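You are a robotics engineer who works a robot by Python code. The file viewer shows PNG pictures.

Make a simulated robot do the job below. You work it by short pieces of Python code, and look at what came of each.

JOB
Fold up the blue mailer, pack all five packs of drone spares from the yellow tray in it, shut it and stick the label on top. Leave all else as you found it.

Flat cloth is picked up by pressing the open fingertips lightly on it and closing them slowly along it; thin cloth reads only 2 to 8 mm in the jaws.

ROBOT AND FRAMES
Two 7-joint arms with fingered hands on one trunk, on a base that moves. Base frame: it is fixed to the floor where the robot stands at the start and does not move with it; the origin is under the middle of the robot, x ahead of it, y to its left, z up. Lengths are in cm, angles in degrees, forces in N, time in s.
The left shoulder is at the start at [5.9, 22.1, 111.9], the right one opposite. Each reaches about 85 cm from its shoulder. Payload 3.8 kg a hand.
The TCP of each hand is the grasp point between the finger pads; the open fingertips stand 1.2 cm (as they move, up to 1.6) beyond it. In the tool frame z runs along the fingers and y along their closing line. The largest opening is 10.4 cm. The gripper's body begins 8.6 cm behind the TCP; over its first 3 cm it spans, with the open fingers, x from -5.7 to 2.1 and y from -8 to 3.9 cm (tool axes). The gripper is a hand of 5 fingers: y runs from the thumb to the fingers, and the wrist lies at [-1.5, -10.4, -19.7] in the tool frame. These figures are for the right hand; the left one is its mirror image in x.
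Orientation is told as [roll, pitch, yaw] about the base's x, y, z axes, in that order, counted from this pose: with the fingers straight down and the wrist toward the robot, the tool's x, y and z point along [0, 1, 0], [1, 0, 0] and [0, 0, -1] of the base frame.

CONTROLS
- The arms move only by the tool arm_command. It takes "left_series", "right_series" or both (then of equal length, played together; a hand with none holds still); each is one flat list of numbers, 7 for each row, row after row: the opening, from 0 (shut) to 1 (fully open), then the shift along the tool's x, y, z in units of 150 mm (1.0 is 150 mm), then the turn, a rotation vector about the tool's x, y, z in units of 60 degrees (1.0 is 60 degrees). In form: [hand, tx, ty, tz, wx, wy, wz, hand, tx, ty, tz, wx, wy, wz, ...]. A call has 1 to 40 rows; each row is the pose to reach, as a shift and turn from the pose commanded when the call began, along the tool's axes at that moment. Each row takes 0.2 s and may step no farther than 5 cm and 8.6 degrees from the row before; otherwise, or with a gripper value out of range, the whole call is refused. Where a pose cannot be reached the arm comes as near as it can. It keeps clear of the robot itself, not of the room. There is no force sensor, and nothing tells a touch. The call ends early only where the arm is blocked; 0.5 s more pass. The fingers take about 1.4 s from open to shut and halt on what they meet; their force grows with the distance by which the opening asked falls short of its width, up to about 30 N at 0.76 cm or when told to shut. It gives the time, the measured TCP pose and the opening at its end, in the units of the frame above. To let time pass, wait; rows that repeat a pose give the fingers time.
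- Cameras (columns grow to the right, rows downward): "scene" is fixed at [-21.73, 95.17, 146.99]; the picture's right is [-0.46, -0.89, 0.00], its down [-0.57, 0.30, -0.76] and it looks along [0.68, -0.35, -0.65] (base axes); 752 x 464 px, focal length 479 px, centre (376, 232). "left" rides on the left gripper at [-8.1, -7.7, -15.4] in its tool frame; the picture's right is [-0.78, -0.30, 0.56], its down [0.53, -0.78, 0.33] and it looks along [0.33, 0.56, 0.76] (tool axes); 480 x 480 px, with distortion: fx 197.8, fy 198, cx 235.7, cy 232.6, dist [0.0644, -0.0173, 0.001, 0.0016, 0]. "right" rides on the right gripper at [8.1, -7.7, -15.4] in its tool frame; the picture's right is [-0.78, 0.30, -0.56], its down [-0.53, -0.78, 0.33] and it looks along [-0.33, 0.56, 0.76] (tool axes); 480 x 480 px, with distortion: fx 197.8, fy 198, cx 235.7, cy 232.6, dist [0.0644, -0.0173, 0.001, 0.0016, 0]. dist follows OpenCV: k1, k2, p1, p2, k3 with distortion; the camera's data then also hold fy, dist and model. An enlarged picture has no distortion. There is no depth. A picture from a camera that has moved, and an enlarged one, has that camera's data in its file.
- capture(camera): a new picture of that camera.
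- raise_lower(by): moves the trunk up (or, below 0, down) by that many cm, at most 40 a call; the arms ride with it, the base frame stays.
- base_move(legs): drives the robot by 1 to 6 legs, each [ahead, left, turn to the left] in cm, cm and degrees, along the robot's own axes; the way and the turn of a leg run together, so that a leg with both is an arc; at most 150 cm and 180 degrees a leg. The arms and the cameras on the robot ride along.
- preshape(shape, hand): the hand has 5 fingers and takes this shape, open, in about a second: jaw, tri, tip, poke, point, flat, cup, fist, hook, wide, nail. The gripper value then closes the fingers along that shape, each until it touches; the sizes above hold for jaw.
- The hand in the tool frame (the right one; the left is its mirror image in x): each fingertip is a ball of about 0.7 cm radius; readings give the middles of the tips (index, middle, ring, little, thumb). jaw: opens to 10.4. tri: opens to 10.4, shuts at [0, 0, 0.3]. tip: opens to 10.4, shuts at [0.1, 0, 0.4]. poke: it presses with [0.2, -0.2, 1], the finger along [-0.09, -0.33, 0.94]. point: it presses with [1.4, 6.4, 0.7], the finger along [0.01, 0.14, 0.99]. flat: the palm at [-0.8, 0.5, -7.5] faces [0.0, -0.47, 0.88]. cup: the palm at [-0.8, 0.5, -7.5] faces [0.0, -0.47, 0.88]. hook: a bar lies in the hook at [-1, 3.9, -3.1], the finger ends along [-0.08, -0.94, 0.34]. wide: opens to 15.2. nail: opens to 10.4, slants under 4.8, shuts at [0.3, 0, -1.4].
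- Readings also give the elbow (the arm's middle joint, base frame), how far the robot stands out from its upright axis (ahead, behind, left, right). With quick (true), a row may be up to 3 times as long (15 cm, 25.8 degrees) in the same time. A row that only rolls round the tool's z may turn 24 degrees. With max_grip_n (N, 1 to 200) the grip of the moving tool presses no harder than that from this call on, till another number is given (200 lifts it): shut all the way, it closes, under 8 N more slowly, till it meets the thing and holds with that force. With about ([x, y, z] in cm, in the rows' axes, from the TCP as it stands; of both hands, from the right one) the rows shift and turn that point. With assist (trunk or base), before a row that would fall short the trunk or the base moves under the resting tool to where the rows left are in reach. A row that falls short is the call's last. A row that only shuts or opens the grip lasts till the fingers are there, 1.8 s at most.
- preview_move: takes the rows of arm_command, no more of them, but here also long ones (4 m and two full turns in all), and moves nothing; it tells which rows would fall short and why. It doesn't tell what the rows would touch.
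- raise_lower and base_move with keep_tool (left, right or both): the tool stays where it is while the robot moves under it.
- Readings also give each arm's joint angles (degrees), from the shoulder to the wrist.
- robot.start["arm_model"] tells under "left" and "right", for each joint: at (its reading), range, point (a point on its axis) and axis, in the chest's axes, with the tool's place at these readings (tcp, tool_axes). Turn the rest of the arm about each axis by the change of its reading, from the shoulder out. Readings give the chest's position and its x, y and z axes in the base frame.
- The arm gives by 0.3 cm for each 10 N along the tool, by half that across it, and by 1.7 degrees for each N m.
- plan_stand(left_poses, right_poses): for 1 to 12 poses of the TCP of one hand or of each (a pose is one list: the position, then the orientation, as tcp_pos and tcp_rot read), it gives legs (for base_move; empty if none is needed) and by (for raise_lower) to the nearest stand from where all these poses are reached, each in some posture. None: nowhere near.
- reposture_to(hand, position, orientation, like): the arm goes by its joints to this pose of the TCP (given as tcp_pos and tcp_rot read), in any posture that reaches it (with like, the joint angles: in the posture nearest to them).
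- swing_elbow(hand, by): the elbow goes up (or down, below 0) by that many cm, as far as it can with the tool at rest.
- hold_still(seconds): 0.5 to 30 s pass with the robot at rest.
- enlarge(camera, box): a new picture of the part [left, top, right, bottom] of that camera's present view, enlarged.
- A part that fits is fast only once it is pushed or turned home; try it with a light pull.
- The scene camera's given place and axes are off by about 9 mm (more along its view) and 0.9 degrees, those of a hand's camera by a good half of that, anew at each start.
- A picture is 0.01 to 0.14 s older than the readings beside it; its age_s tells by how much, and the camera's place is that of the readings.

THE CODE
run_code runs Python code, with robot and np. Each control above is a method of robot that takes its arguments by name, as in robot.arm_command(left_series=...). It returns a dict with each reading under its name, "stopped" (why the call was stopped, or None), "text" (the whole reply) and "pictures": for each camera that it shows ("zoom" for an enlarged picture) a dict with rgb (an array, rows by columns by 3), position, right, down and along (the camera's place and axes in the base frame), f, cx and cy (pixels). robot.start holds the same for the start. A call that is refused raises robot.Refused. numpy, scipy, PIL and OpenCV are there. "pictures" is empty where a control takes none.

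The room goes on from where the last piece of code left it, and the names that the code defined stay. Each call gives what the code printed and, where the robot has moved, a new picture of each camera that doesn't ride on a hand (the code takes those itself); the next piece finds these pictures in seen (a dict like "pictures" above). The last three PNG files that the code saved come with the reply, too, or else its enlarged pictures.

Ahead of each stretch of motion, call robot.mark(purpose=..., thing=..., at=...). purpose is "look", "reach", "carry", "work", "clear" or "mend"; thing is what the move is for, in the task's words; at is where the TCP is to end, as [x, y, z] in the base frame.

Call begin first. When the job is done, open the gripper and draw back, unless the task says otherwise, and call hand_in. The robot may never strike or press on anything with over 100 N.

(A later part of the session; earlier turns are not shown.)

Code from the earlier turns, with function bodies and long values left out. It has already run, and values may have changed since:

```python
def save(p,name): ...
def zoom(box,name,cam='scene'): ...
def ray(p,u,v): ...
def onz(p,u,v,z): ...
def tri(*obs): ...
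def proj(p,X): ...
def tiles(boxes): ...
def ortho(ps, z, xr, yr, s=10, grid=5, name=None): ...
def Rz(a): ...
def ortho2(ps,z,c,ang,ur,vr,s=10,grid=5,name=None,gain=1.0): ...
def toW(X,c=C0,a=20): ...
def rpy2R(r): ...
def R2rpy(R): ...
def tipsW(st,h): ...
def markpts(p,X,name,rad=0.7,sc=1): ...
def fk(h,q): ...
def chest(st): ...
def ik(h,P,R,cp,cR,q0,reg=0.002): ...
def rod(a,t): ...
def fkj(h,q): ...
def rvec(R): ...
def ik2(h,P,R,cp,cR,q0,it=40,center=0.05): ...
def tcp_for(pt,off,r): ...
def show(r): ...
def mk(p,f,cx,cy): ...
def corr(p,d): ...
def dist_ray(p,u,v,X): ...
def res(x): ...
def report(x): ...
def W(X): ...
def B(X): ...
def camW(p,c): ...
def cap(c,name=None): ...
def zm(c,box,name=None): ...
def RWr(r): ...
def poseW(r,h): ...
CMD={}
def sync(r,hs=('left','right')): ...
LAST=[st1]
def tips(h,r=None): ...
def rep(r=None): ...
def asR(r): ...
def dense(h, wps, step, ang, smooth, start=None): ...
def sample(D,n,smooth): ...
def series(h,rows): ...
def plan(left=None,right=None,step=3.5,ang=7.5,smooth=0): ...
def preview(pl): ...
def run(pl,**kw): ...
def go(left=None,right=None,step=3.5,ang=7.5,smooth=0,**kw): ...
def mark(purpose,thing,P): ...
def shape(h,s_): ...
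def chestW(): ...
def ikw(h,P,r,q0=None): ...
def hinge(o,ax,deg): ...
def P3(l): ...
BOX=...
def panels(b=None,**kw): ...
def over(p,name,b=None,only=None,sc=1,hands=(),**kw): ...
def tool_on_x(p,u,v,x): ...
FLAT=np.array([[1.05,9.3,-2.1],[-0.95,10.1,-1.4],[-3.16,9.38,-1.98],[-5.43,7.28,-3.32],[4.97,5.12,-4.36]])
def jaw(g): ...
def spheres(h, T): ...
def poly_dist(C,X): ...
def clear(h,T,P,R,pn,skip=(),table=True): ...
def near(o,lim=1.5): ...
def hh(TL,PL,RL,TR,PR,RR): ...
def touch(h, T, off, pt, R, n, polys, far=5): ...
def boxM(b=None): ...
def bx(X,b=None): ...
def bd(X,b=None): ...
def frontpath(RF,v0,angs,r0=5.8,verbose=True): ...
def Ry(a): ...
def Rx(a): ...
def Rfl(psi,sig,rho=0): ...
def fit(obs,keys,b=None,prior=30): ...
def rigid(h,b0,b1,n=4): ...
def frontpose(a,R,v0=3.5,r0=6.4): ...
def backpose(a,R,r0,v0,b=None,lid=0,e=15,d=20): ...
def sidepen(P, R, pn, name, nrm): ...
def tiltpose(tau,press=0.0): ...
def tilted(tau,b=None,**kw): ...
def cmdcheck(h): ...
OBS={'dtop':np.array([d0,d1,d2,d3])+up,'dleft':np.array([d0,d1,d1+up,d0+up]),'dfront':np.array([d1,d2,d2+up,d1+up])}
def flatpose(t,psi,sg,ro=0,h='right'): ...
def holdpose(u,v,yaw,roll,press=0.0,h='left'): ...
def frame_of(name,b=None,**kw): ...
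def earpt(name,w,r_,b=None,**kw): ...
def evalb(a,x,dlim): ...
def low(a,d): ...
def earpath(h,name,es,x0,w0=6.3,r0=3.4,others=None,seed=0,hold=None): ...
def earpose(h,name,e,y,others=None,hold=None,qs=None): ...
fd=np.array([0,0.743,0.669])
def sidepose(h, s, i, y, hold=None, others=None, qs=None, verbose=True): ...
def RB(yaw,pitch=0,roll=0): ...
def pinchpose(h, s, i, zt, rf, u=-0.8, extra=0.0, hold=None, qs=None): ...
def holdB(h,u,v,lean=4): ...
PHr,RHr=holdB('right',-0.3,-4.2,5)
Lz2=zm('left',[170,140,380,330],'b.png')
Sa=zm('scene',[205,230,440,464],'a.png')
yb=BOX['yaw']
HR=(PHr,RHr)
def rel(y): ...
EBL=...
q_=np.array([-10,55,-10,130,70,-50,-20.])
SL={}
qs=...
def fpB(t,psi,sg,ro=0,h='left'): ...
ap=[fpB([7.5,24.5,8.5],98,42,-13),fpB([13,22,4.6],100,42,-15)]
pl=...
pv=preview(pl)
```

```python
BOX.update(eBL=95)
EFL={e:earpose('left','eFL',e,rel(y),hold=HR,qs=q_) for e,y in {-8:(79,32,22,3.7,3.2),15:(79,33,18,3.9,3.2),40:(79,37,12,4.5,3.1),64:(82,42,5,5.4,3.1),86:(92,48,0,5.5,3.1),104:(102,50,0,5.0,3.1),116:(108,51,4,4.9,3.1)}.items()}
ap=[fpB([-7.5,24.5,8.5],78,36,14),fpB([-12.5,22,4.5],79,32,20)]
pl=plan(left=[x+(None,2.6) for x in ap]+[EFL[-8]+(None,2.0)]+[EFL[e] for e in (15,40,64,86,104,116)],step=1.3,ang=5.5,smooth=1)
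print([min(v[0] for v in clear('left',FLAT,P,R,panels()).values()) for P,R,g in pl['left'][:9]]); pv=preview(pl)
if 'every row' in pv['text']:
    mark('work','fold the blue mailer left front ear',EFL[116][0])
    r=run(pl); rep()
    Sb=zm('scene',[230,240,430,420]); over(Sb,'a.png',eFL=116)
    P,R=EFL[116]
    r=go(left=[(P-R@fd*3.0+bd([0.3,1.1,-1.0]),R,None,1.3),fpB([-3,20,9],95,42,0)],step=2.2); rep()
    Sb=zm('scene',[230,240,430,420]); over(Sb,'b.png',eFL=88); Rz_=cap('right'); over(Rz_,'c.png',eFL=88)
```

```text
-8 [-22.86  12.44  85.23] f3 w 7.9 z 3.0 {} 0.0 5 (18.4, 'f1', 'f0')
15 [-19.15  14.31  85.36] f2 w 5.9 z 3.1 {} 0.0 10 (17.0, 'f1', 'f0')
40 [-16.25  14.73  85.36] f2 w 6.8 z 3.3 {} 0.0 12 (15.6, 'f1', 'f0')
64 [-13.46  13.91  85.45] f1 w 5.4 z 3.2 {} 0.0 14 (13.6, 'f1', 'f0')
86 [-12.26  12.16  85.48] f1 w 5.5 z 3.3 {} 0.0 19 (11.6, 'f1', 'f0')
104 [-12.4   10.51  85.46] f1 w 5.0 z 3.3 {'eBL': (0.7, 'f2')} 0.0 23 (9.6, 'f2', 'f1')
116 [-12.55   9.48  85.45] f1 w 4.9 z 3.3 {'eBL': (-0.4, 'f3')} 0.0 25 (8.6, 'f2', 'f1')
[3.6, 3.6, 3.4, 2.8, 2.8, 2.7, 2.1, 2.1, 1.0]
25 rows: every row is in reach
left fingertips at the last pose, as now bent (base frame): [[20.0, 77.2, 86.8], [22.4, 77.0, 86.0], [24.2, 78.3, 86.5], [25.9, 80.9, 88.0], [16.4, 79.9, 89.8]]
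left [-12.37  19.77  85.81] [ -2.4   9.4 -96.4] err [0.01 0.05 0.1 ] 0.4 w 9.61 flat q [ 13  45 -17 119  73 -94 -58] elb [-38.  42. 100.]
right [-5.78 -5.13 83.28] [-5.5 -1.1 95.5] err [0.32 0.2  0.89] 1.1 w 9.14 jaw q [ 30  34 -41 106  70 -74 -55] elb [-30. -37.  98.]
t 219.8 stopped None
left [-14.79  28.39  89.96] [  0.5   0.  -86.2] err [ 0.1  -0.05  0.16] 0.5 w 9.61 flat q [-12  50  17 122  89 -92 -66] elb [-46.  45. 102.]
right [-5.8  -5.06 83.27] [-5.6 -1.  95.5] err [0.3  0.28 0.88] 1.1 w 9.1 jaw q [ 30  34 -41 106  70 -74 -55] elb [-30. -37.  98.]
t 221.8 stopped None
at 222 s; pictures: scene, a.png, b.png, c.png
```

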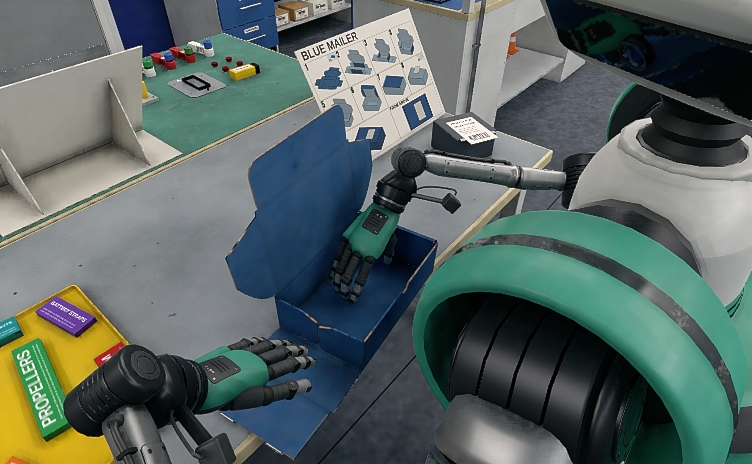

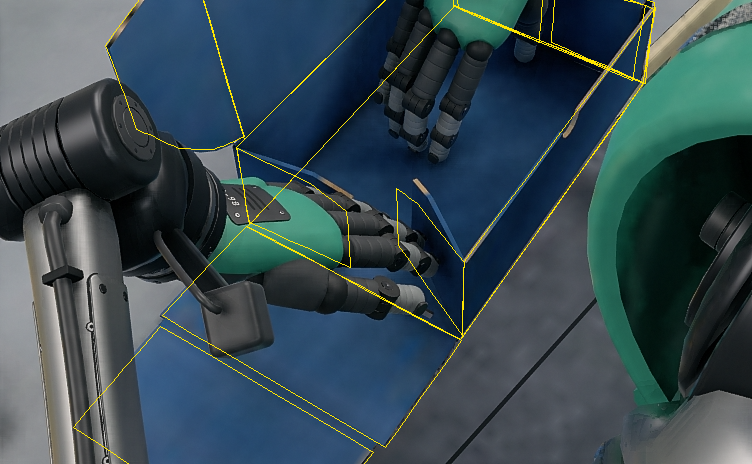

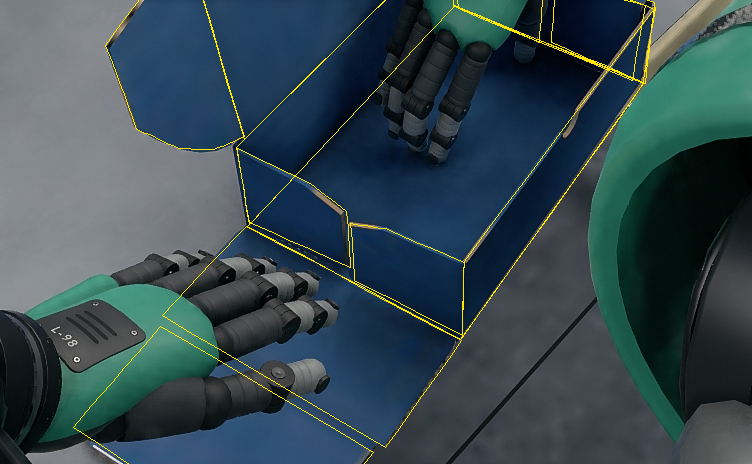

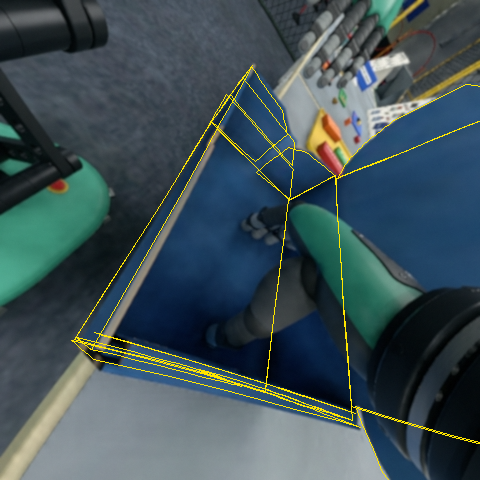

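```python
BOX.update(eFL=88,eBL=93)
SL={}; qs=q_
for k,y in {(0,0):(46,12,8,-6.1,6.0),(15,2):(47,13,5,-6.1,6.4),(30,4):(56,15,-2,-6.0,7.3),(46,6):(78,19,-7,-5.5,9.0),(58,8):(84,23,-5,-3.2,10.3),(75,10):(88,26,-1,-0.5,12),(90,15):(90,28,0,0.3,13.5),(90,45):(90,30,0,0.3,14),(90,70):(90,34,0,0.3,14.2),(90,95):(90,42,0,0.3,14.3),(90,115):(90,52,0,0.0,14.6),(90,132):(90,62,0,0.0,14.8),(90,143):(90,70,0,0.0,14.9)}.items():
    SL[k]=sidepose('left',k[0],k[1],y,hold=HR,qs=qs); qs=ikw('left',*SL[k],qs)[0]
ks=list(SL); P0,R0s=SL[(0,0)]; P0=P0+[0,0,-1.0]
ap=[fpB([-9,22,7],80,30,4),fpB([-12.5,21.5,2],55,18,8),(P0+bd([-5.2,1.5,0.8]),R0s),(P0+bd([-3,0.8,0]),R0s),(P0,R0s)]
plA=plan(left=ap[:3]+[ap[3]+(None,1.6),ap[4]+(None,1.4)]+[SL[k]+(None,1.3) for k in ks[:4]],step=2.8,ang=7)
print([min(v[0] for v in clear('left',FLAT,P,R,panels()).values()) for P,R,g in plA['left']]); pv=preview(plA)
```

```text
0 0 [-16.16  16.67  80.05] f3 [-8.1 26.4 -1. ] {} 0.0 26 (17.3, 'f1', 'f0')
15 2 [-16.24  17.2   82.5 ] f0 [-8.8 19.2  1. ] {} 0.0 21 (17.6, 'f1', 'f0')
30 4 [-16.19  17.52  84.94] f0 [-8.2 19.3  2.9] {} 0.0 18 (17.9, 'f1', 'f0')
46 6 [-15.69  17.53  88.26] f1 [-5.5 19.5  6.1] {} 0.0 24 (17.9, 'f1', 'f1')
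58 8 [-13.28  17.    90.76] f1 [-3.2 18.6  8.6] {} 0.0 24 (16.6, 'f1', 'f1')
75 10 [-10.21  14.76  93.84] f1 [-0.5 15.9 11.6] {} 0.0 25 (14.4, 'f1', 'f1')
90 15 [-8.84 11.08 95.72] f1 [ 0.3 12.1 13.5] {} 0.0 23 (11.9, 'f1', 'f1')
90 45 [-8.4   8.22 95.1 ] f1 [ 0.3  9.2 12.9] {} 0.0 22 (9.1, 'f1', 'f1')
90 70 [-8.12  6.41 93.31] f1 [ 0.3  7.4 11.1] {} 0.0 21 (6.6, 'f1', 'f1')
90 95 [-8.    5.58 90.86] f1 [0.3 6.5 8.7] {} 0.0 14 (4.6, 'f1', 'f1')
90 115 [-8.28  5.47 88.67] f1 [-0.   6.4  6.5] {} 0.0 6 (3.8, 'f1', 'f1')
90 132 [-8.37  6.06 86.85] f1 [-0.   7.   4.7] {} 0.0 5 (4.3, 'f1', 'f1')
90 143 [-8.48  6.75 85.81] f1 [-0.   7.7  3.6] {} 0.0 5 (5.1, 'f1', 'f1')
[7.1, 7.2, 6.6, 5.9, 4.8, 3.8, 3.1, 2.9, 2.2, 2.8, 2.4, 2.1, 1.3, 0.6, -0.6, -0.9, -0.1, 0.7, 1.6, 2.4, 3.1, 3.9, 4.6, 5.3]
24 rows: every row is in reach
left fingertips at the last pose, as now bent (base frame): [[13.8, 82.9, 89.0], [16.3, 83.5, 89.1], [17.2, 85.7, 89.5], [17.2, 89.0, 90.0], [8.7, 84.4, 89.2]]
at 224 s; pictures: scene
```

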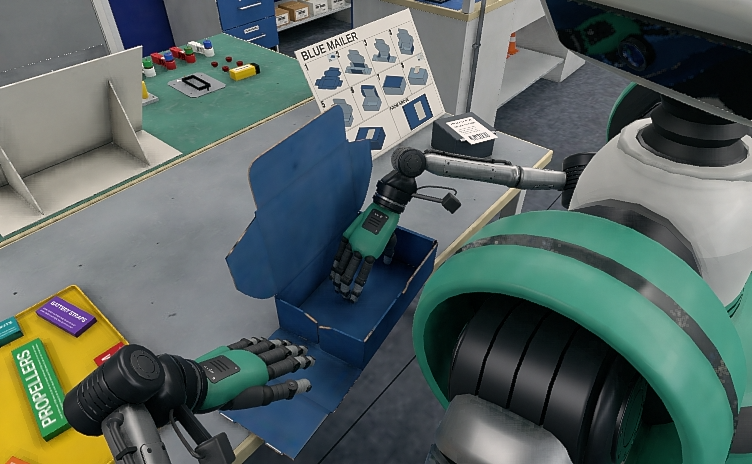

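```python
mark('work','fold the blue mailer left side wall',SL[(46,6)][0])
r=run(plA); rep(); print((tips('left')-boxM()[1])@boxM()[0])
Sb=zm('scene',[210,240,430,450]); over(Sb,'a.png',sL=46,iL=6); Rz_=cap('right'); over(Rz_,'c.png',sL=46,iL=6)
```

```text
left [-18.76  25.76  83.24] [  7.3 -22.2 -74.5] err [0.02 0.02 0.27] 0.5 w 9.61 flat q [-40  39  25 121 104 -66 -90] elb [-57.  41. 103.]
right [-5.79 -5.12 83.29] [-5.6 -1.1 95.7] err [0.31 0.22 0.9 ] 1.2 w 9.14 jaw q [ 30  34 -41 106  70 -74 -55] elb [-30. -37.  98.]
t 229.6 stopped None
[[ -7.71  19.93   6.89]
 [ -5.44  19.22   6.96]
 [ -3.5   20.62   7.31]
 [ -1.77  23.35   7.81]
 [-11.41  23.98   7.06]]
at 230 s; pictures: scene, a.png, c.png
```

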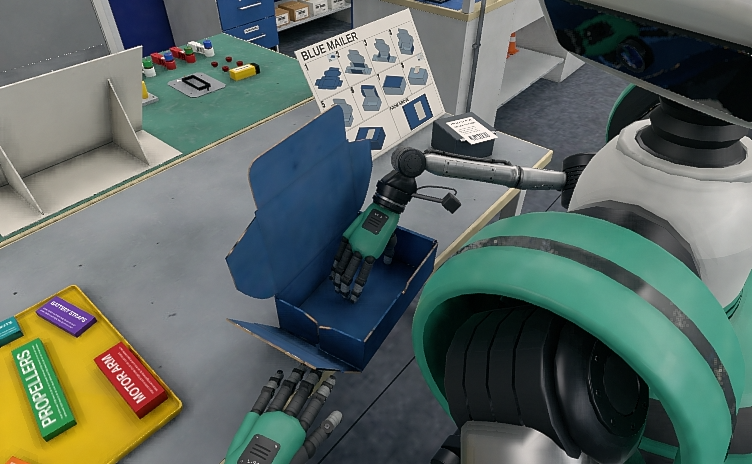

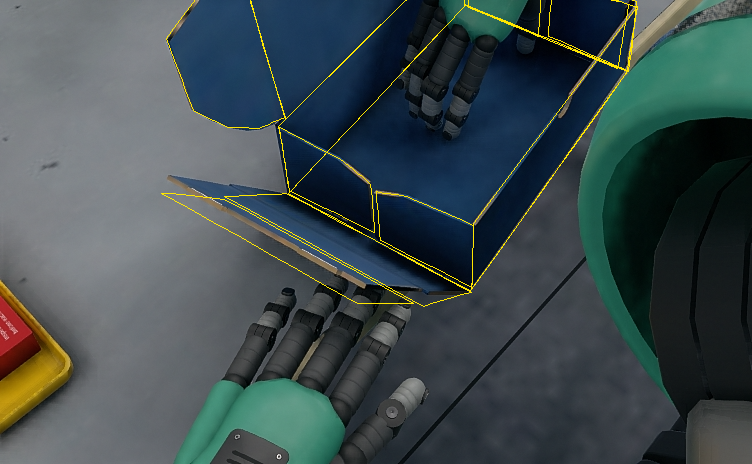

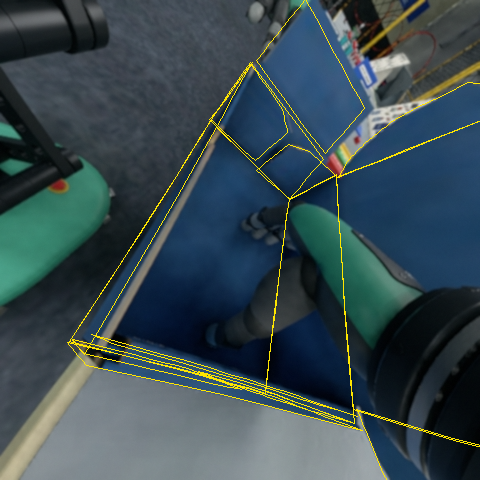

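```python
pl=plan(left=[SL[k] for k in ks[4:10]]+[SL[k]+(None,1.0) for k in ks[10:]],step=1.5,ang=6); pv=preview(pl)
if 'every row' not in pv['text']:
    pl=plan(left=[SL[k] for k in ks[4:10]]+[SL[k]+(None,1.0) for k in ks[10:12]],step=1.5,ang=6); pv=preview(pl)
if 'every row' in pv['text']:
    mark('work','fold the blue mailer left side wall',pl['left'][-1][0])
    r=run(pl); rep()
    Sb=zm('scene',[210,240,430,450]); over(Sb,'a.png',sL=90,iL=132); Rz_=zm('right',[190,30,390,230],'c.png')
```

```text
19 rows: every row is in reach
left fingertips at the last pose, as now bent (base frame): [[25.2, 75.4, 87.1], [27.3, 76.2, 86.1], [28.9, 77.6, 87.0], [30.1, 80.0, 89.1], [21.4, 76.0, 90.9]]
left [-10.73  16.01  89.64] [  0.5  28.3 -81.1] err [ 0.13 -0.06  0.32] 0.5 w 9.61 flat q [  38   44  -44  122   61 -100  -24] elb [-29.  41. 103.]
right [-5.83 -5.17 83.25] [-5.6 -1.  95.5] err [0.27 0.16 0.86] 1.1 w 9.13 jaw q [ 30  34 -41 106  70 -74 -55] elb [-30. -37.  98.]
t 236.3 stopped None
at 237 s; pictures: scene, a.png, c.png
```

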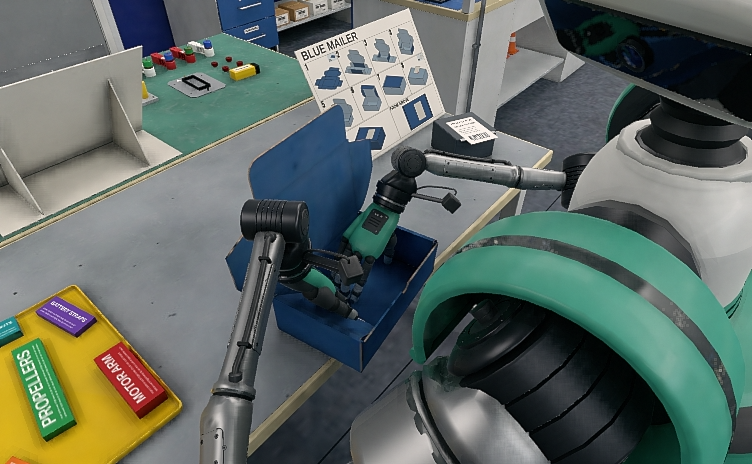

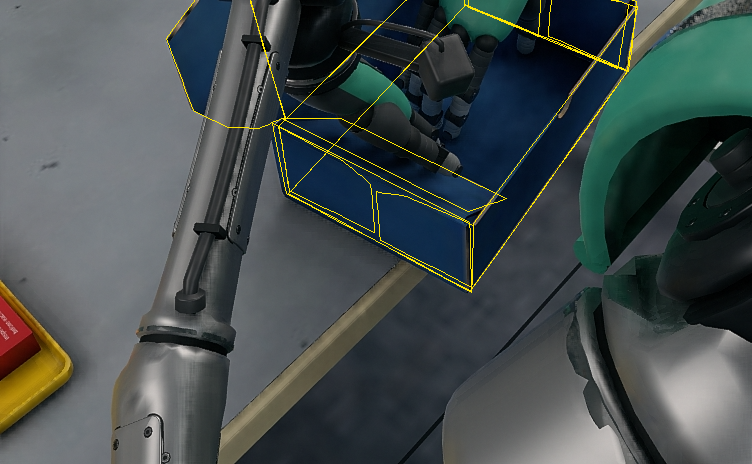

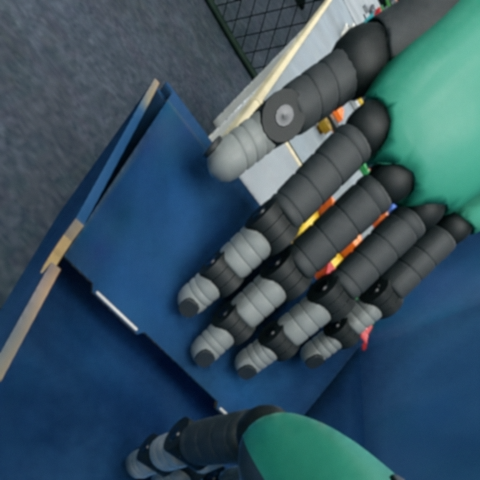

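```python
Pj=bx([-0.8,15.3,12.6]); Rj=RB(-90,-24)
w=[SL[(90,115)]+(1.0,1.3),SL[(90,95)]+(1.0,1.6),fpB([0.2,8.2,13],90,30,0)+(1.0,),(Pj,Rj,1.0)]
pl=plan(left=w,step=2.2,ang=7); pv=preview(pl)
mark('reach','blue mailer left side wall',Pj)
r=run(pl); rep()
Sb=zm('scene',[230,250,410,410]); over(Sb,'a.png',sL=65,iL=98); Rz_=cap('right'); over(Rz_,'c.png',sL=65,iL=98); Lz=cap('left'); over(Lz,'b.png',sL=65,iL=98)
```

```text
8 rows: every row is in reach
left fingertips at the last pose, as now bent (base frame): [[25.3, 75.3, 101.1], [27.9, 75.4, 101.1], [29.3, 77.4, 101.0], [29.8, 80.8, 101.3], [20.6, 77.7, 101.5]]
left [-10.33  13.89  94.95] [  0.1 -23.6 -81.5] err [ 0.08 -0.22  0.15] 0.4 w 9.61 flat q [  4  56  -7 123 106 -63 -58] elb [-41.  46. 104.]
right [-5.85 -5.15 83.24] [-5.6 -1.  95.5] err [0.25 0.18 0.85] 1.1 w 9.11 jaw q [ 30  34 -41 106  70 -74 -55] elb [-30. -37.  98.]
t 240.7 stopped None
at 241 s; pictures: scene, a.png, c.png, b.png
```

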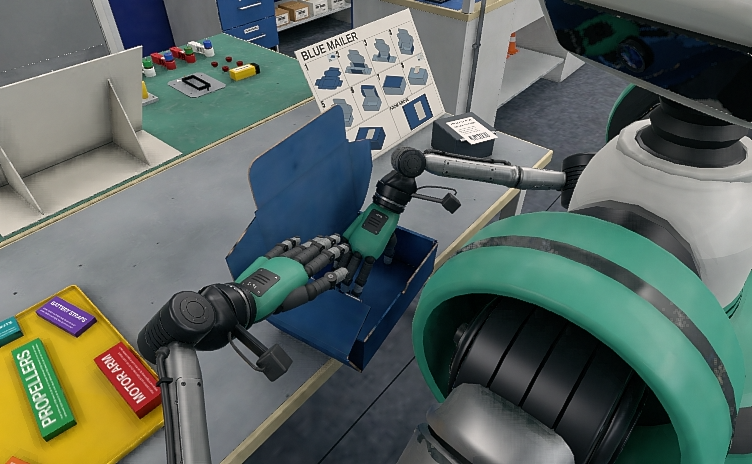

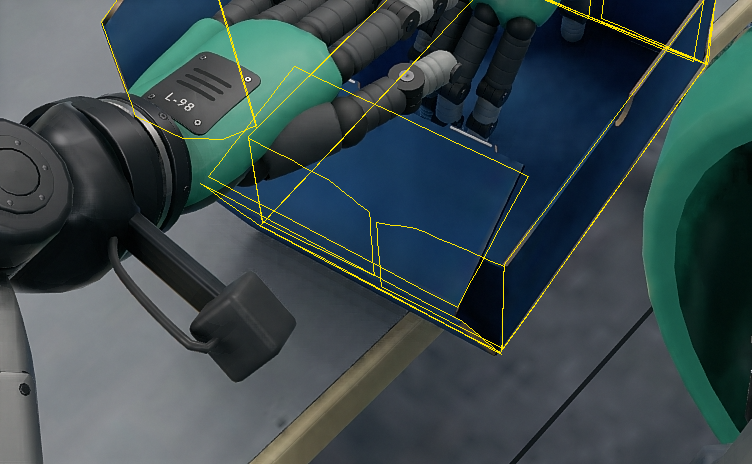

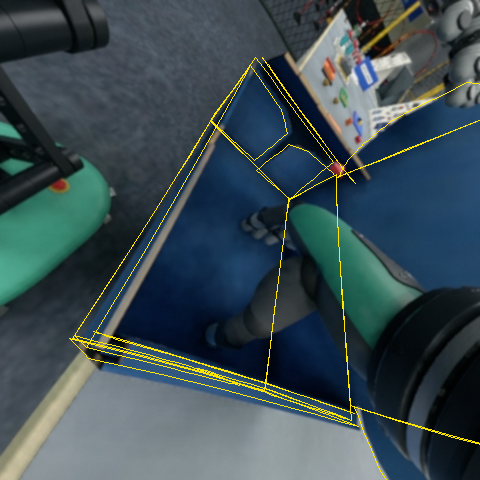

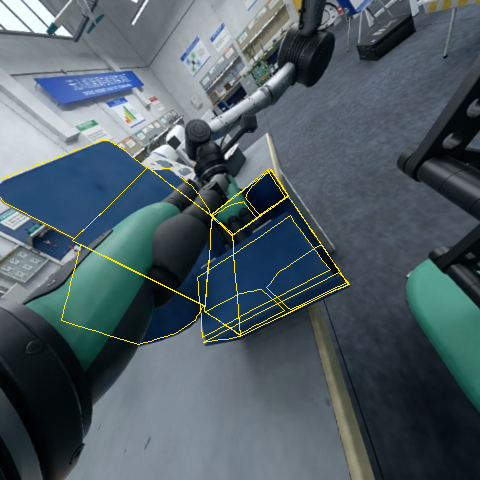

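```python
BOX.update(fit([(Sb,'iL',1,524,165),(Sb,'iL',0,459,310),(Sb,'sL',1,497,354)],['sL','iL'],dict(BOX,sL=65,iL=95)))
r=shape('left','jaw'); print(r['left_fingertips'])
A0=pinchpose('left',BOX['sL'],BOX['iL']-2,5.8,7.2,extra=-0.9,hold=HR)
JL=[pinchpose('left',*a,hold=HR) for a in ((76,97,5.4,6.9),(89,103,5.0,6.4),(90,125,4.2,6.2),(90,145,3.4,6.1),(90,162,2.7,6.0),(90,178,2.2,6.0))]
pl=plan(left=[(A0[0]+[0,0,1.8],A0[1],0.95,2.0),A0+(1.2,)]+JL,step=0.6,ang=4.5); pl['left']+=[pl['left'][-1][:2]+(0.0,)]*3; pv=preview(pl)
```

```text
{'sL': 63.95, 'iL': 88.15} res [0.28 0.2  2.24]
[[-0.64, 5.96, 0.2], [1.15, 6.19, 0.42], [2.86, 6.57, -0.04], [4.47, 5.99, -2.05], [-0.66, -5.31, 0.35]]
63.95 86.15 [-4.2  4.4] [ 2.  12.9] g 0.87 pitch -54 {} 0.0 35 (10.3, 'f1', 'f1')
76 97 [-2.3  5. ] [5.1 9.9] g 0.72 pitch -35 {'sL': (0.1, 'th'), 'iL': (0.0, 'f1')} 0.0 29 (6.2, 'f1', 'f1')
89 103 [-1.1  5. ] [6.8 7.9] g 0.66 pitch -21 {'eFL': (0.2, 'th'), 'sL': (0.1, 'th'), 'iL': (0.0, 'f1')} 0.0 25 (3.8, 'f1', 'f1')
90 125 [-1.   4.2] [6.1 5.4] g 0.55 pitch -11 {'eFL': (0.0, 'th'), 'sL': (0.1, 'th'), 'iL': (0.0, 'f1')} 0.0 25 (3.7, 'f1', 'f1')
90 145 [-1.   3.4] [4.8 3.7] g 0.41 pitch -4 {'eFL': (-0.1, 'th'), 'sL': (-0.2, 'th'), 'iL': (0.0, 'f1')} 0.0 25 (3.8, 'f1', 'f1')
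90 162 [-1.   2.7] [3.3 2.7] g 0.26 pitch -1 {'eFL': (-0.0, 'th'), 'sL': (-0.0, 'th'), 'iL': (0.0, 'f1')} 0.0 25 (4.4, 'f1', 'f1')
90 178 [-1.   2.2] [1.7 2. ] g 0.11 pitch 0 {'eFL': (0.1, 'th'), 'eBL': (0.2, 'f1'), 'sL': (0.1, 'th'), 'iL': (0.0, 'f1')} 0.0 25 (5.5, 'f1', 'f1')
28 rows: every row is in reach
left fingertips at the last pose, as now bent (base frame): [[26.4, 74.7, 84.4], [27.8, 75.6, 84.3], [29.3, 76.4, 84.7], [30.4, 77.4, 86.6], [20.7, 85.1, 84.6]]
at 245 s; pictures: scene
```

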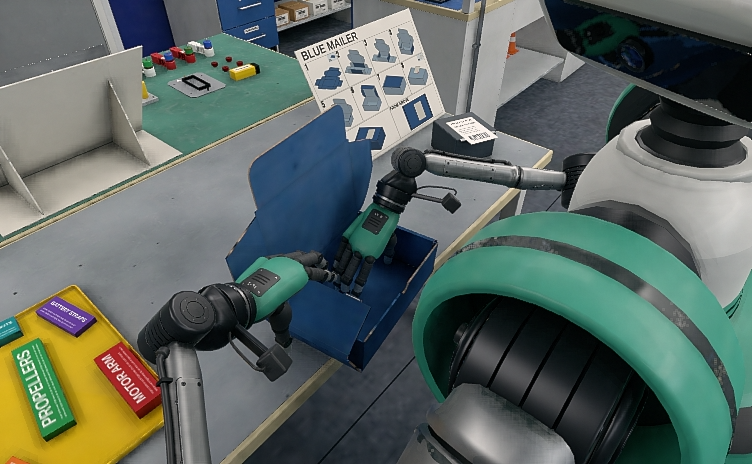

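```python
A0=pinchpose('left',64,97,5.8,7.2,extra=-0.8,hold=HR)
JL[0]=pinchpose('left',76,101,5.4,6.9,hold=HR)
pl=plan(left=[(A0[0]+[0,0,1.8],A0[1],0.95,2.0),A0+(1.2,)]+JL,step=0.6,ang=4.5); pl['left']+=[pl['left'][-1][:2]+(0.0,)]*4
mark('work','fold the blue mailer left side wall',JL[-1][0])
r=run(pl,max_grip_n=30); rep(); print((tips('left')-boxM()[1])@boxM()[0])
Sb=zm('scene',[240,250,400,400],'a.png'); Rz2=zm('right',[190,40,370,220],'c.png')
```

```text
64 97 [-4.1  4.4] [ 3.  11.6] g 0.84 pitch -46 {'iL': (0.8, 'f1')} 0.0 35 (8.9, 'f1', 'f1')
76 101 [-2.3  5. ] [5.3 9.5] g 0.70 pitch -32 {'sL': (0.1, 'th'), 'iL': (0.0, 'f1')} 0.0 28 (5.8, 'f1', 'f1')
left [-10.06  10.91  84.99] [  0.2   0.1 -81.3] err [-0.09 -0.29  0.37] 0.2 w 2.79 jaw q [ 21  48 -34 119  72 -70 -39] elb [-35.  43. 101.]
right [-5.88 -5.27 83.33] [-5.6 -0.8 95.2] err [0.22 0.06 0.94] 1.0 w 9.09 jaw q [ 30  34 -41 106  69 -74 -54] elb [-30. -37.  98.]
t 251.0 stopped None
[[-1.47  9.77  2.35]
 [ 0.22  9.82  2.37]
 [ 1.87  9.79  2.8 ]
 [ 3.33 10.09  3.99]
 [-1.03 13.36  2.68]]
at 251 s; pictures: scene, a.png, c.png
```

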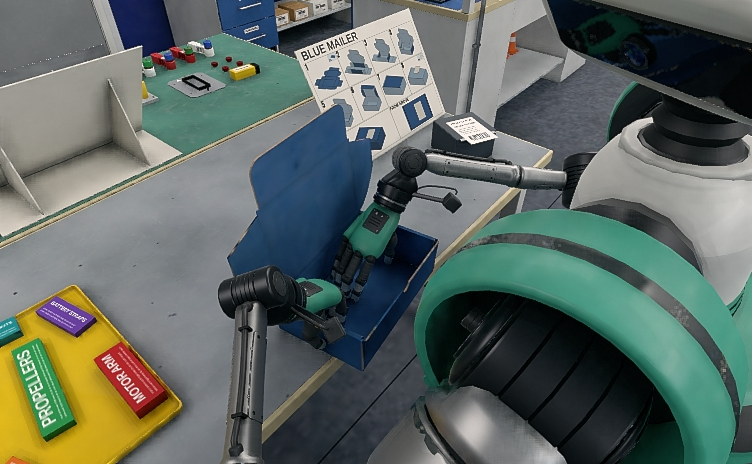

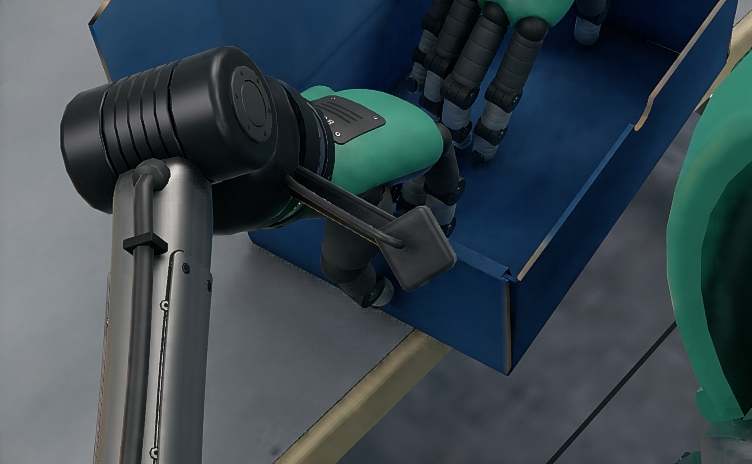

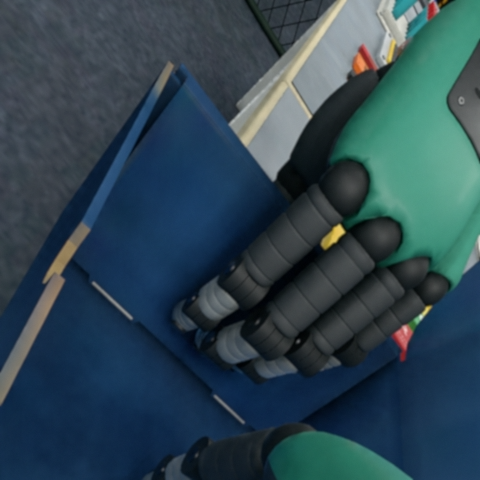

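```python
r=run({'left':[(CMD['left'][0],CMD['left'][1],0.0)]*2},max_grip_n=32); rep(); print((tips('left')-boxM()[1])@boxM()[0])
Rz2=zm('right',[190,60,340,210],'c.png')
```

```text
left [-10.16  11.36  84.84] [  0.    0.5 -81.2] err [-0.2   0.16  0.22] 0.4 w 1.23 jaw q [ 21  49 -34 119  72 -70 -39] elb [-35.  43. 101.]
right [-5.9  -5.26 83.3 ] [-5.6 -0.8 95.1] err [0.2  0.07 0.91] 1.0 w 9.01 jaw q [ 30  34 -41 106  69 -74 -55] elb [-30. -37.  98.]
t 254.0 stopped None
[[-1.34 11.48  2.34]
 [ 0.05 11.33  2.29]
 [ 1.8  11.28  2.79]
 [ 3.35 11.38  3.78]
 [-0.95 13.29  2.64]]
at 254 s; pictures: scene, c.png
```

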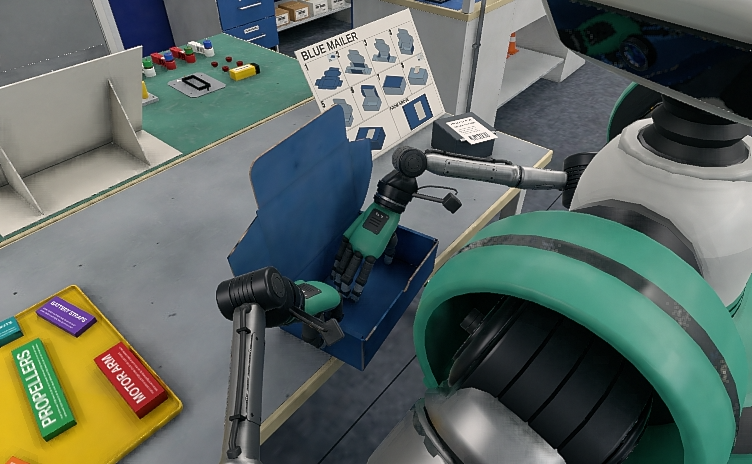

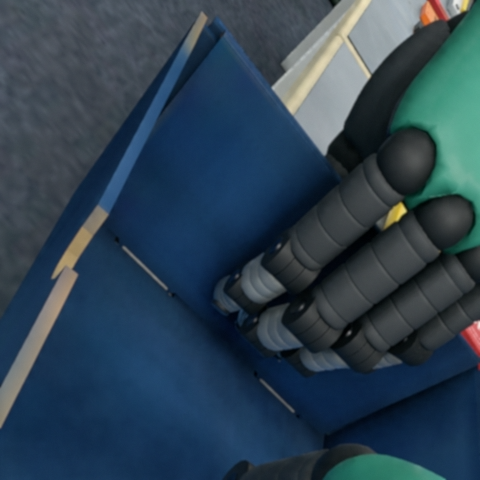

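```python
print(CMD['left'],CMD['right'])
print(BOX)
ps=cap('scene','s_a.png'); pl_=cap('left','l_a.png'); pr_=cap('right','r_a.png')
```

```text
[array([-9.97, 11.2 , 84.62]), array([[ 0.99,  0.15, -0.  ],
       [ 0.15, -0.99,  0.  ],
       [ 0.  , -0.  , -1.  ]]), 0.0] [array([-6.1 , -5.33, 82.39]), array([[-0.99, -0.09,  0.09],
       [-0.09,  1.  ,  0.01],
       [-0.09,  0.  , -1.  ]]), np.float64(1.0)]
{'u': -7.31, 'v': -0.9, 'yaw': 8.68, 'z': 82.2, 'tilt': 0, 'roll': 0, 'front': 88.11, 'back': 92, 'lid': -8, 'tuck': 0, 'eFL': 88, 'eFR': 90, 'eBL': 93, 'eBR': 90, 'sL': 63.95, 'sR': 90, 'iL': 88.15, 'iR': 180, 'dL': -0.61, 'dR': 0.7}
at 257 s; pictures: s_a.png, l_a.png, r_a.png
```

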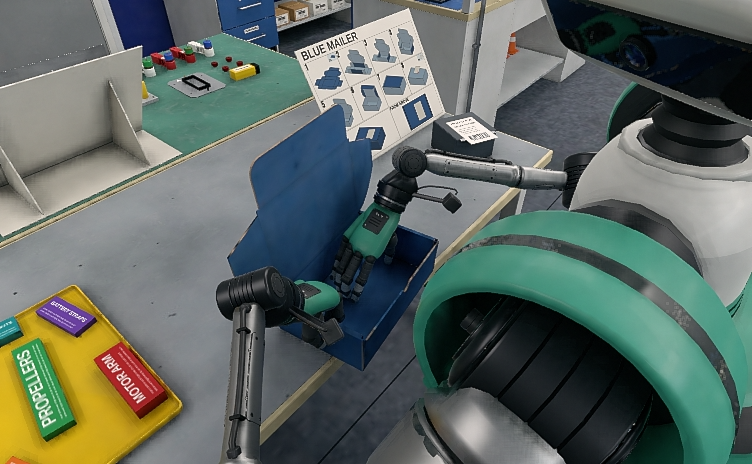

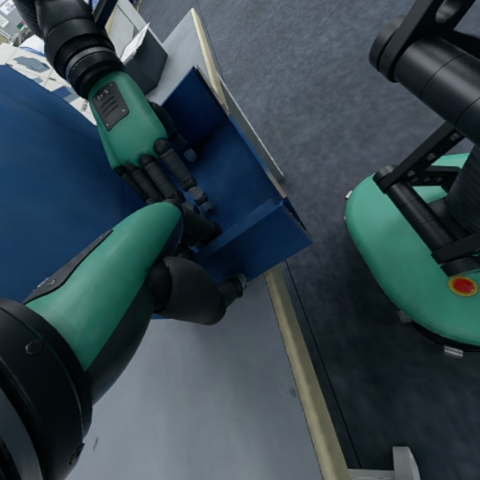

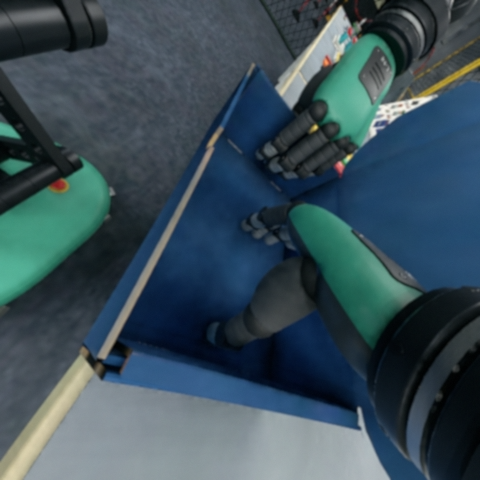

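```python
print(LAST[0]['text'][:2500])
z=zm('right',[70,40,290,400],'z_a.png')
```

```text
t: 254.0
left_tcp_pos: [23.58, 80.13, 84.84]
left_tcp_rot: [0.0, 0.5, -58.4]
left_grip_width: 1.23
left_shape: jaw
left_fingertips: [[-0.37, 1.07, 0.29], [1.02, 1.22, 0.34], [2.77, 1.27, -0.16], [4.32, 1.17, -1.15], [0.02, -0.74, 0.01]]
left_joint angles: [20.7, 48.6, -33.8, 119.1, 72.1, -70.3, -39.4]
left_elbow: [-11.67, 99.22, 101.4]
right_tcp_pos: [33.95, 66.46, 83.3]
right_tcp_rot: [-5.6, -0.8, 117.9]
right_grip_width: 9.01
right_shape: jaw
right_fingertips: [[0.59, 5.76, 0.3], [-0.98, 5.95, 0.35], [-2.72, 5.91, -0.01], [-4.32, 5.7, -1.95], [0.08, -5.63, 0.13]]
right_joint angles: [30.1, 34.0, -41.0, 105.8, 69.3, -73.9, -54.6]
right_elbow: [23.97, 27.88, 98.16]
left joints allow a turn about the tool's z of: [170.0, -140.0]
trunk travel left (down, up): [-27.9, 17.8]
robot x, y, heading: [-5.46, 55.3, 22.8]
stands out: [46.4, 36.7, 50.9, 44.7]
chest position: [-6.13, 55.05, 120.73]
chest axes: [[0.9187, 0.3864, -0.0821], [-0.3877, 0.9218, 0.0], [0.0756, 0.0318, 0.9966]]
at 259 s; pictures: z_a.png
```

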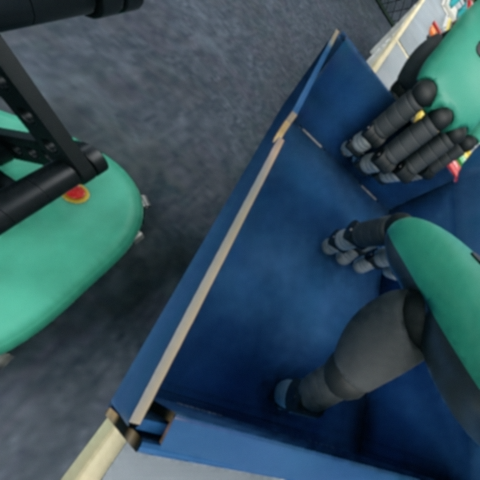

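```python
print({k:v for k,v in robot.start.items() if 'stand' in k or 'robot' in k or 'chest' in k})
for z in (10,20,30): print(z,onz(pl_,346,222,z).round(1),onz(pr_,110,210,z).round(1))
print('estop',tri([(pl_,462,286),(pr_,57,186)]) if True else '')
print(pl_['position'],pr_['position'])
z1=zm('left',[240,0,480,300],'z_a.png'); z2=zm('right',[0,0,260,330],'z_b.png'); z3=zm('left',[240,240,480,480],'z_c.png')
```

```text
{'robot x, y, heading': [-0.15, 0.33, 0.2], 'stands out': [60.1, 31.6, 52.2, 30.1], 'chest position': [2.03, 0.01, 112.65], 'chest axes': [[0.9851, 0.0, -0.1721], [0.0, 1.0, -0.0001], [0.1721, 0.0001, 0.9851]]}
10 [-24.8 -20.5  10. ] [-26.6  24.3  10. ]
20 [-24.2 -16.3  20. ] [-25.3  19.9  20. ]
30 [-23.6 -12.2  30. ] [-24.   15.5  30. ]
Traceback (most recent call last):
  File "code118", line 3, in <module>
    print('estop',tri([(pl_,462,286),(pr_,57,186)]) if True else '')
                  ~~~^^^^^^^^^^^^^^^^^^^^^^^^^^^^^^
  File "code5", line 14, in tri
    for p,u,v in obs:
        ^^^^^
ValueError: not enough values to unpack (expected 3, got 2)
at 259 s; pictures: none, as the robot has not moved
```

```python
print('estop',tri([(pl_,462,286),(pr_,57,186)]))
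print(pl_['position'],pr_['position'])
z1=zm('left',[240,0,480,300],'z_a.png'); z2=zm('right',[0,0,260,330],'z_b.png'); z3=zm('left',[240,240,480,480],'z_c.png')
```

```text
Traceback (most recent call last):
  File "code119", line 1, in <module>
    print('estop',tri([(pl_,462,286),(pr_,57,186)]))
                  ~~~^^^^^^^^^^^^^^^^^^^^^^^^^^^^^^
  File "code5", line 14, in tri
    for p,u,v in obs:
        ^^^^^
ValueError: not enough values to unpack (expected 3, got 2)
at 259 s; pictures: none, as the robot has not moved
```

```python
print('estop',tri((pl_,462,286),(pr_,57,186)))
print(pl_['position'],pr_['position'])
z1=zm('left',[240,0,480,300],'z_a.png'); z2=zm('right',[0,0,260,330],'z_b.png'); z3=zm('left',[240,240,480,480],'z_c.png')
```

```text
estop (array([-37.91,  13.32,  27.08]), [0.09075446705630008, 0.09075446705630406])
[-19.25  17.27 100.34] [-15.18 -14.46  98.25]
at 261 s; pictures: z_a.png, z_b.png, z_c.png
```

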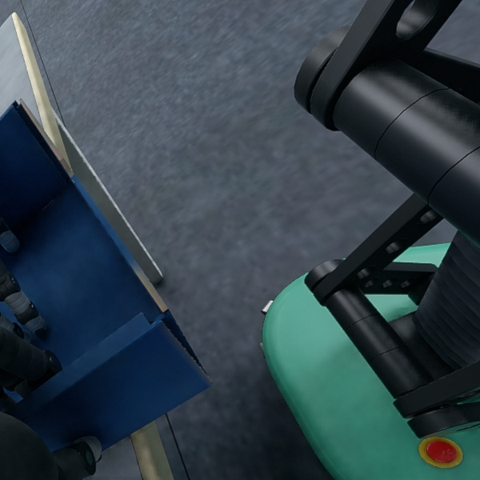

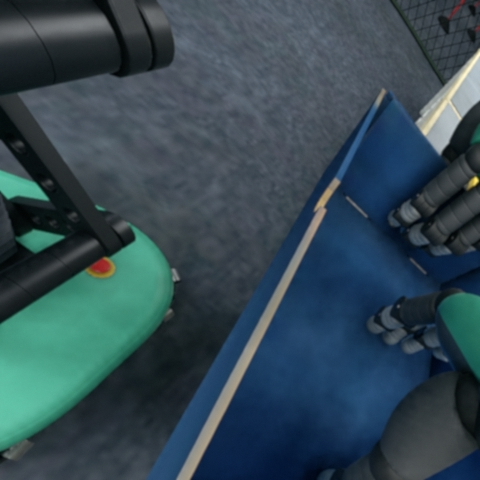

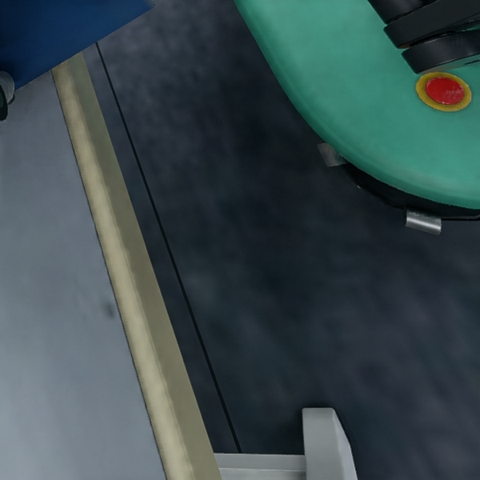

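```python
BOX.update(sL=90,iL=180,eFL=90,eBL=90)
z=zm('scene',[200,90,470,390]); over(z,'z_a.png',only=('front','back','lid','tuck','dL','dR','sL','sR'),sc=2)
over(pl_,'z_b.png',only=('front','sL','sR','base'),sc=2)
```

```text
at 263 s; pictures: z_a.png, z_b.png
```

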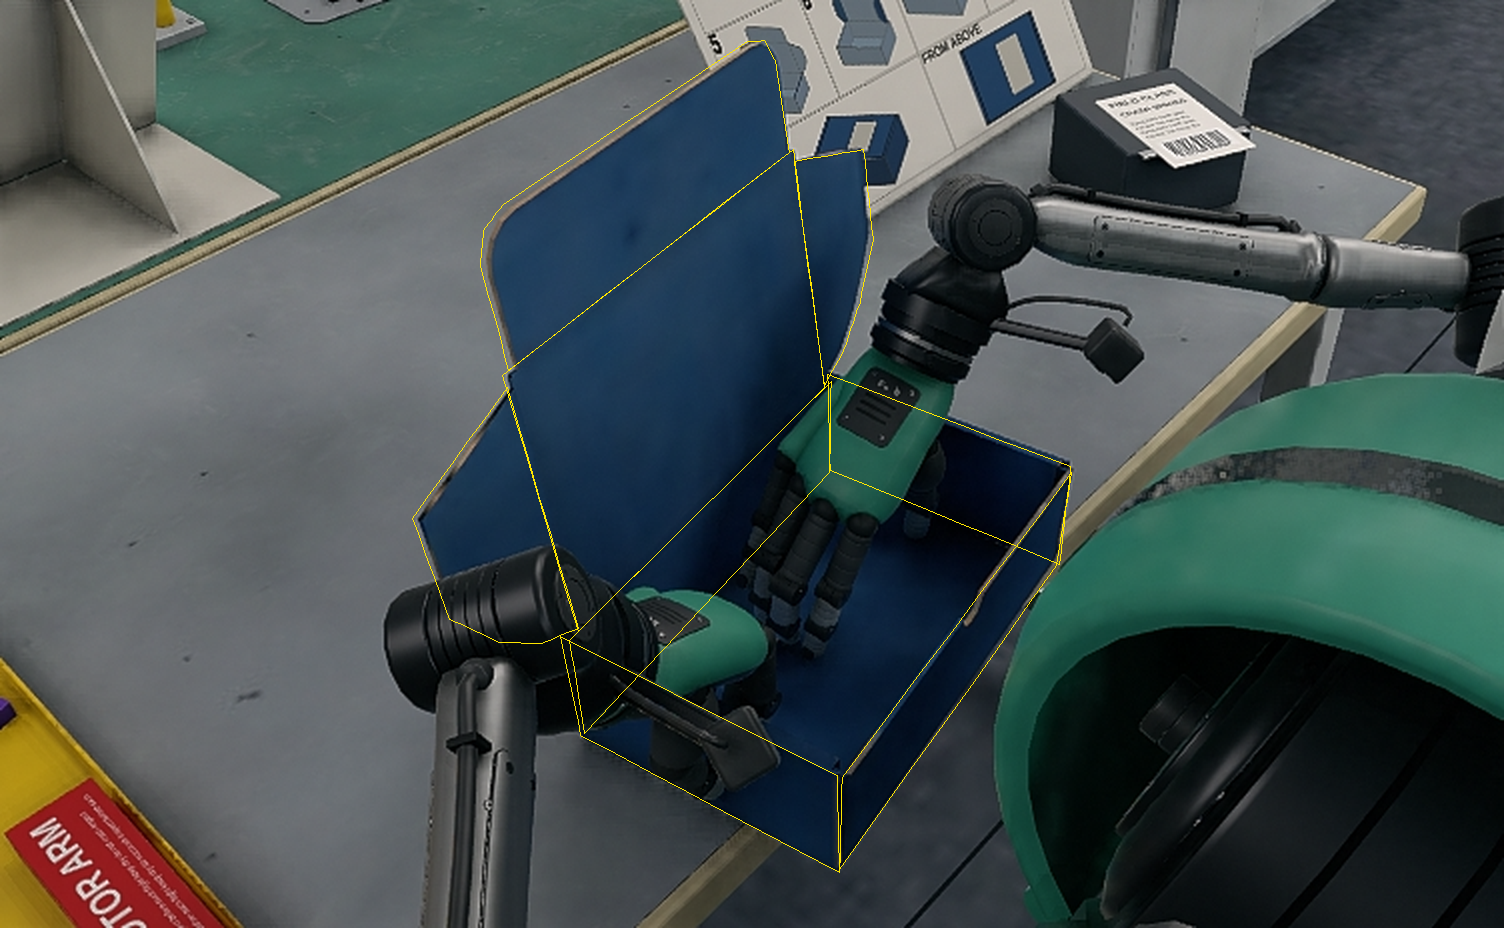

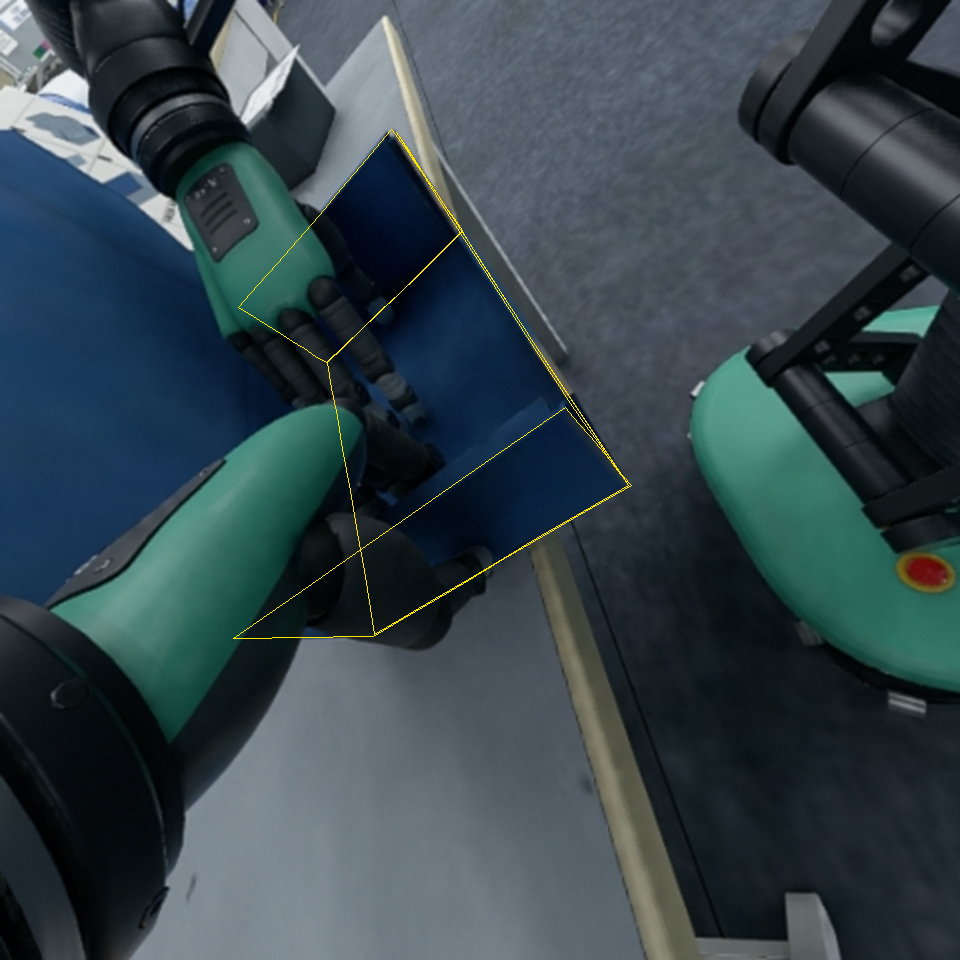

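```python
def rows(h,wps,step=3.5,ang=7.5,smooth=0,start=None,n=None):
    D=dense(h,wps,step,ang,smooth,start); n=n or max(1,int(np.ceil(D[0][-1]-1e-6))); return sample(D,n,smooth)
def pad(pl):
    n=max(len(v) for v in pl.values()); return {h:list(v)+[v[-1]]*(n-len(v)) for h,v in pl.items()}
def ikpath(h,rs,every=2,q=None):
    out=[]
    for i,(P,R,g) in enumerate(rs):
        if i%every==0 or i==len(rs)-1:
            q,e,pts,mg=ikw(h,P,R,q); out.append((round(float(e),1),int(mg)))
    return out,q
P0,R0,_=CMD['left']; b1=dict(BOX,u=5.0,v=2.0,yaw=0.0)
Rb0,t0=boxM(); Rb1,t1=boxM(b1); dR=Rb1@Rb0.T
P1=dR@(P0-t0)+t1; R1=dR@R0
PR,RR,_=CMD['right']; PARK=np.array([-9,-29,103.]); RPARK=RWr([0,15,25])
rr=rows('right',[(PR+[0,0,12],None,1.0,3.0),(PARK,RPARK,1.0)],smooth=1)
rl=[tuple(CMD['left'])]*4+rows('left',[(P0+[0.3,0,0.3],None,0,0.5),(P1+[0,0,0.3],R1,0,1.6),(P1,R1,0,0.5)])
pl=pad({'left':rl,'right':rr}); print(len(rl),len(rr),P1,R2rpy(R1)); print(preview(pl)['text'][:300])
for i in range(0,len(pl['left']),2):
    Pl,Rl,_=pl['left'][i]; Pr,Rr,_=pl['right'][i]; M=Rl@R0.T; t=M@(t0-P0)+Pl
    b=dict(BOX,u=t[0],v=t[1],yaw=BOX['yaw']+np.degrees(rvec(M)[2]))
    print(i,Pr.round(1),near(clear('right',jaw(1),Pr,Rr,dict(panels(b),**OBS)),2),hh(jaw(0),Pl,Rl,jaw(1),Pr,Rr))
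```

```text
15 14 [ 4.2  14.36 84.62] [  0.     0.14 -90.  ]
15 rows: every row is in reach
left fingertips at the last pose, as now bent (base frame): [[35.5, 87.2, 84.5], [37.0, 87.9, 84.6], [38.6, 88.4, 85.0], [40.0, 89.1, 86.1], [35.3, 89.1, 84.8]]
right fingertips at the last pose, as now bent (base frame): [[43.6, 47.9, 101.2], [44.9, 46.8, 101.1], [46.1, 45.8, 101.5], [47.5, 45.0, 103.4], [36.5, 39.4, 104.4]]
every row is in reach
left fingertips at the last pose, as now bent (base frame): [[35.5, 87.2, 84.5], [37.0, 87.9, 84.6], [38.6, 88.4, 85.0], [40.0, 89.1, 86.1], [35.3, 89.1, 84.8]]
right fingertips at the last pose, as now bent (base frame): [[43.6, 47.9, 101.2], [44.9, 46.8, 101.1], [46.1, 45.8, 
0 [-6.1 -5.3 85.3] {'eFR': (1.2, 'th'), 'eBR': (1.0, 'th'), 'sR': (1.2, 'th'), 'iR': (0.6, 'th')} (5.9, 'f1', 'f1')
2 [-6.1 -5.3 91.2] {'sR': (1.4, 'th'), 'iR': (0.8, 'th')} (6.0, 'f1', 'f0')
4 [-6.4 -7.6 95.1] {} (8.3, 'f1', 'f0')
6 [ -7.  -12.3  96.9] {} (13.8, 'f1', 'f0')
8 [ -7.5 -17.1  98.7] {} (19.9, 'f0', 'f0')
10 [ -8.1 -21.8 100.4] {} (26.5, 'f0', 'f0')
12 [ -8.7 -26.6 102.1] {} (33.5, 'f0', 'f0')
14 [ -9. -29. 103.] {} (37.3, 'f0', 'f0')
at 265 s; pictures: scene
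```

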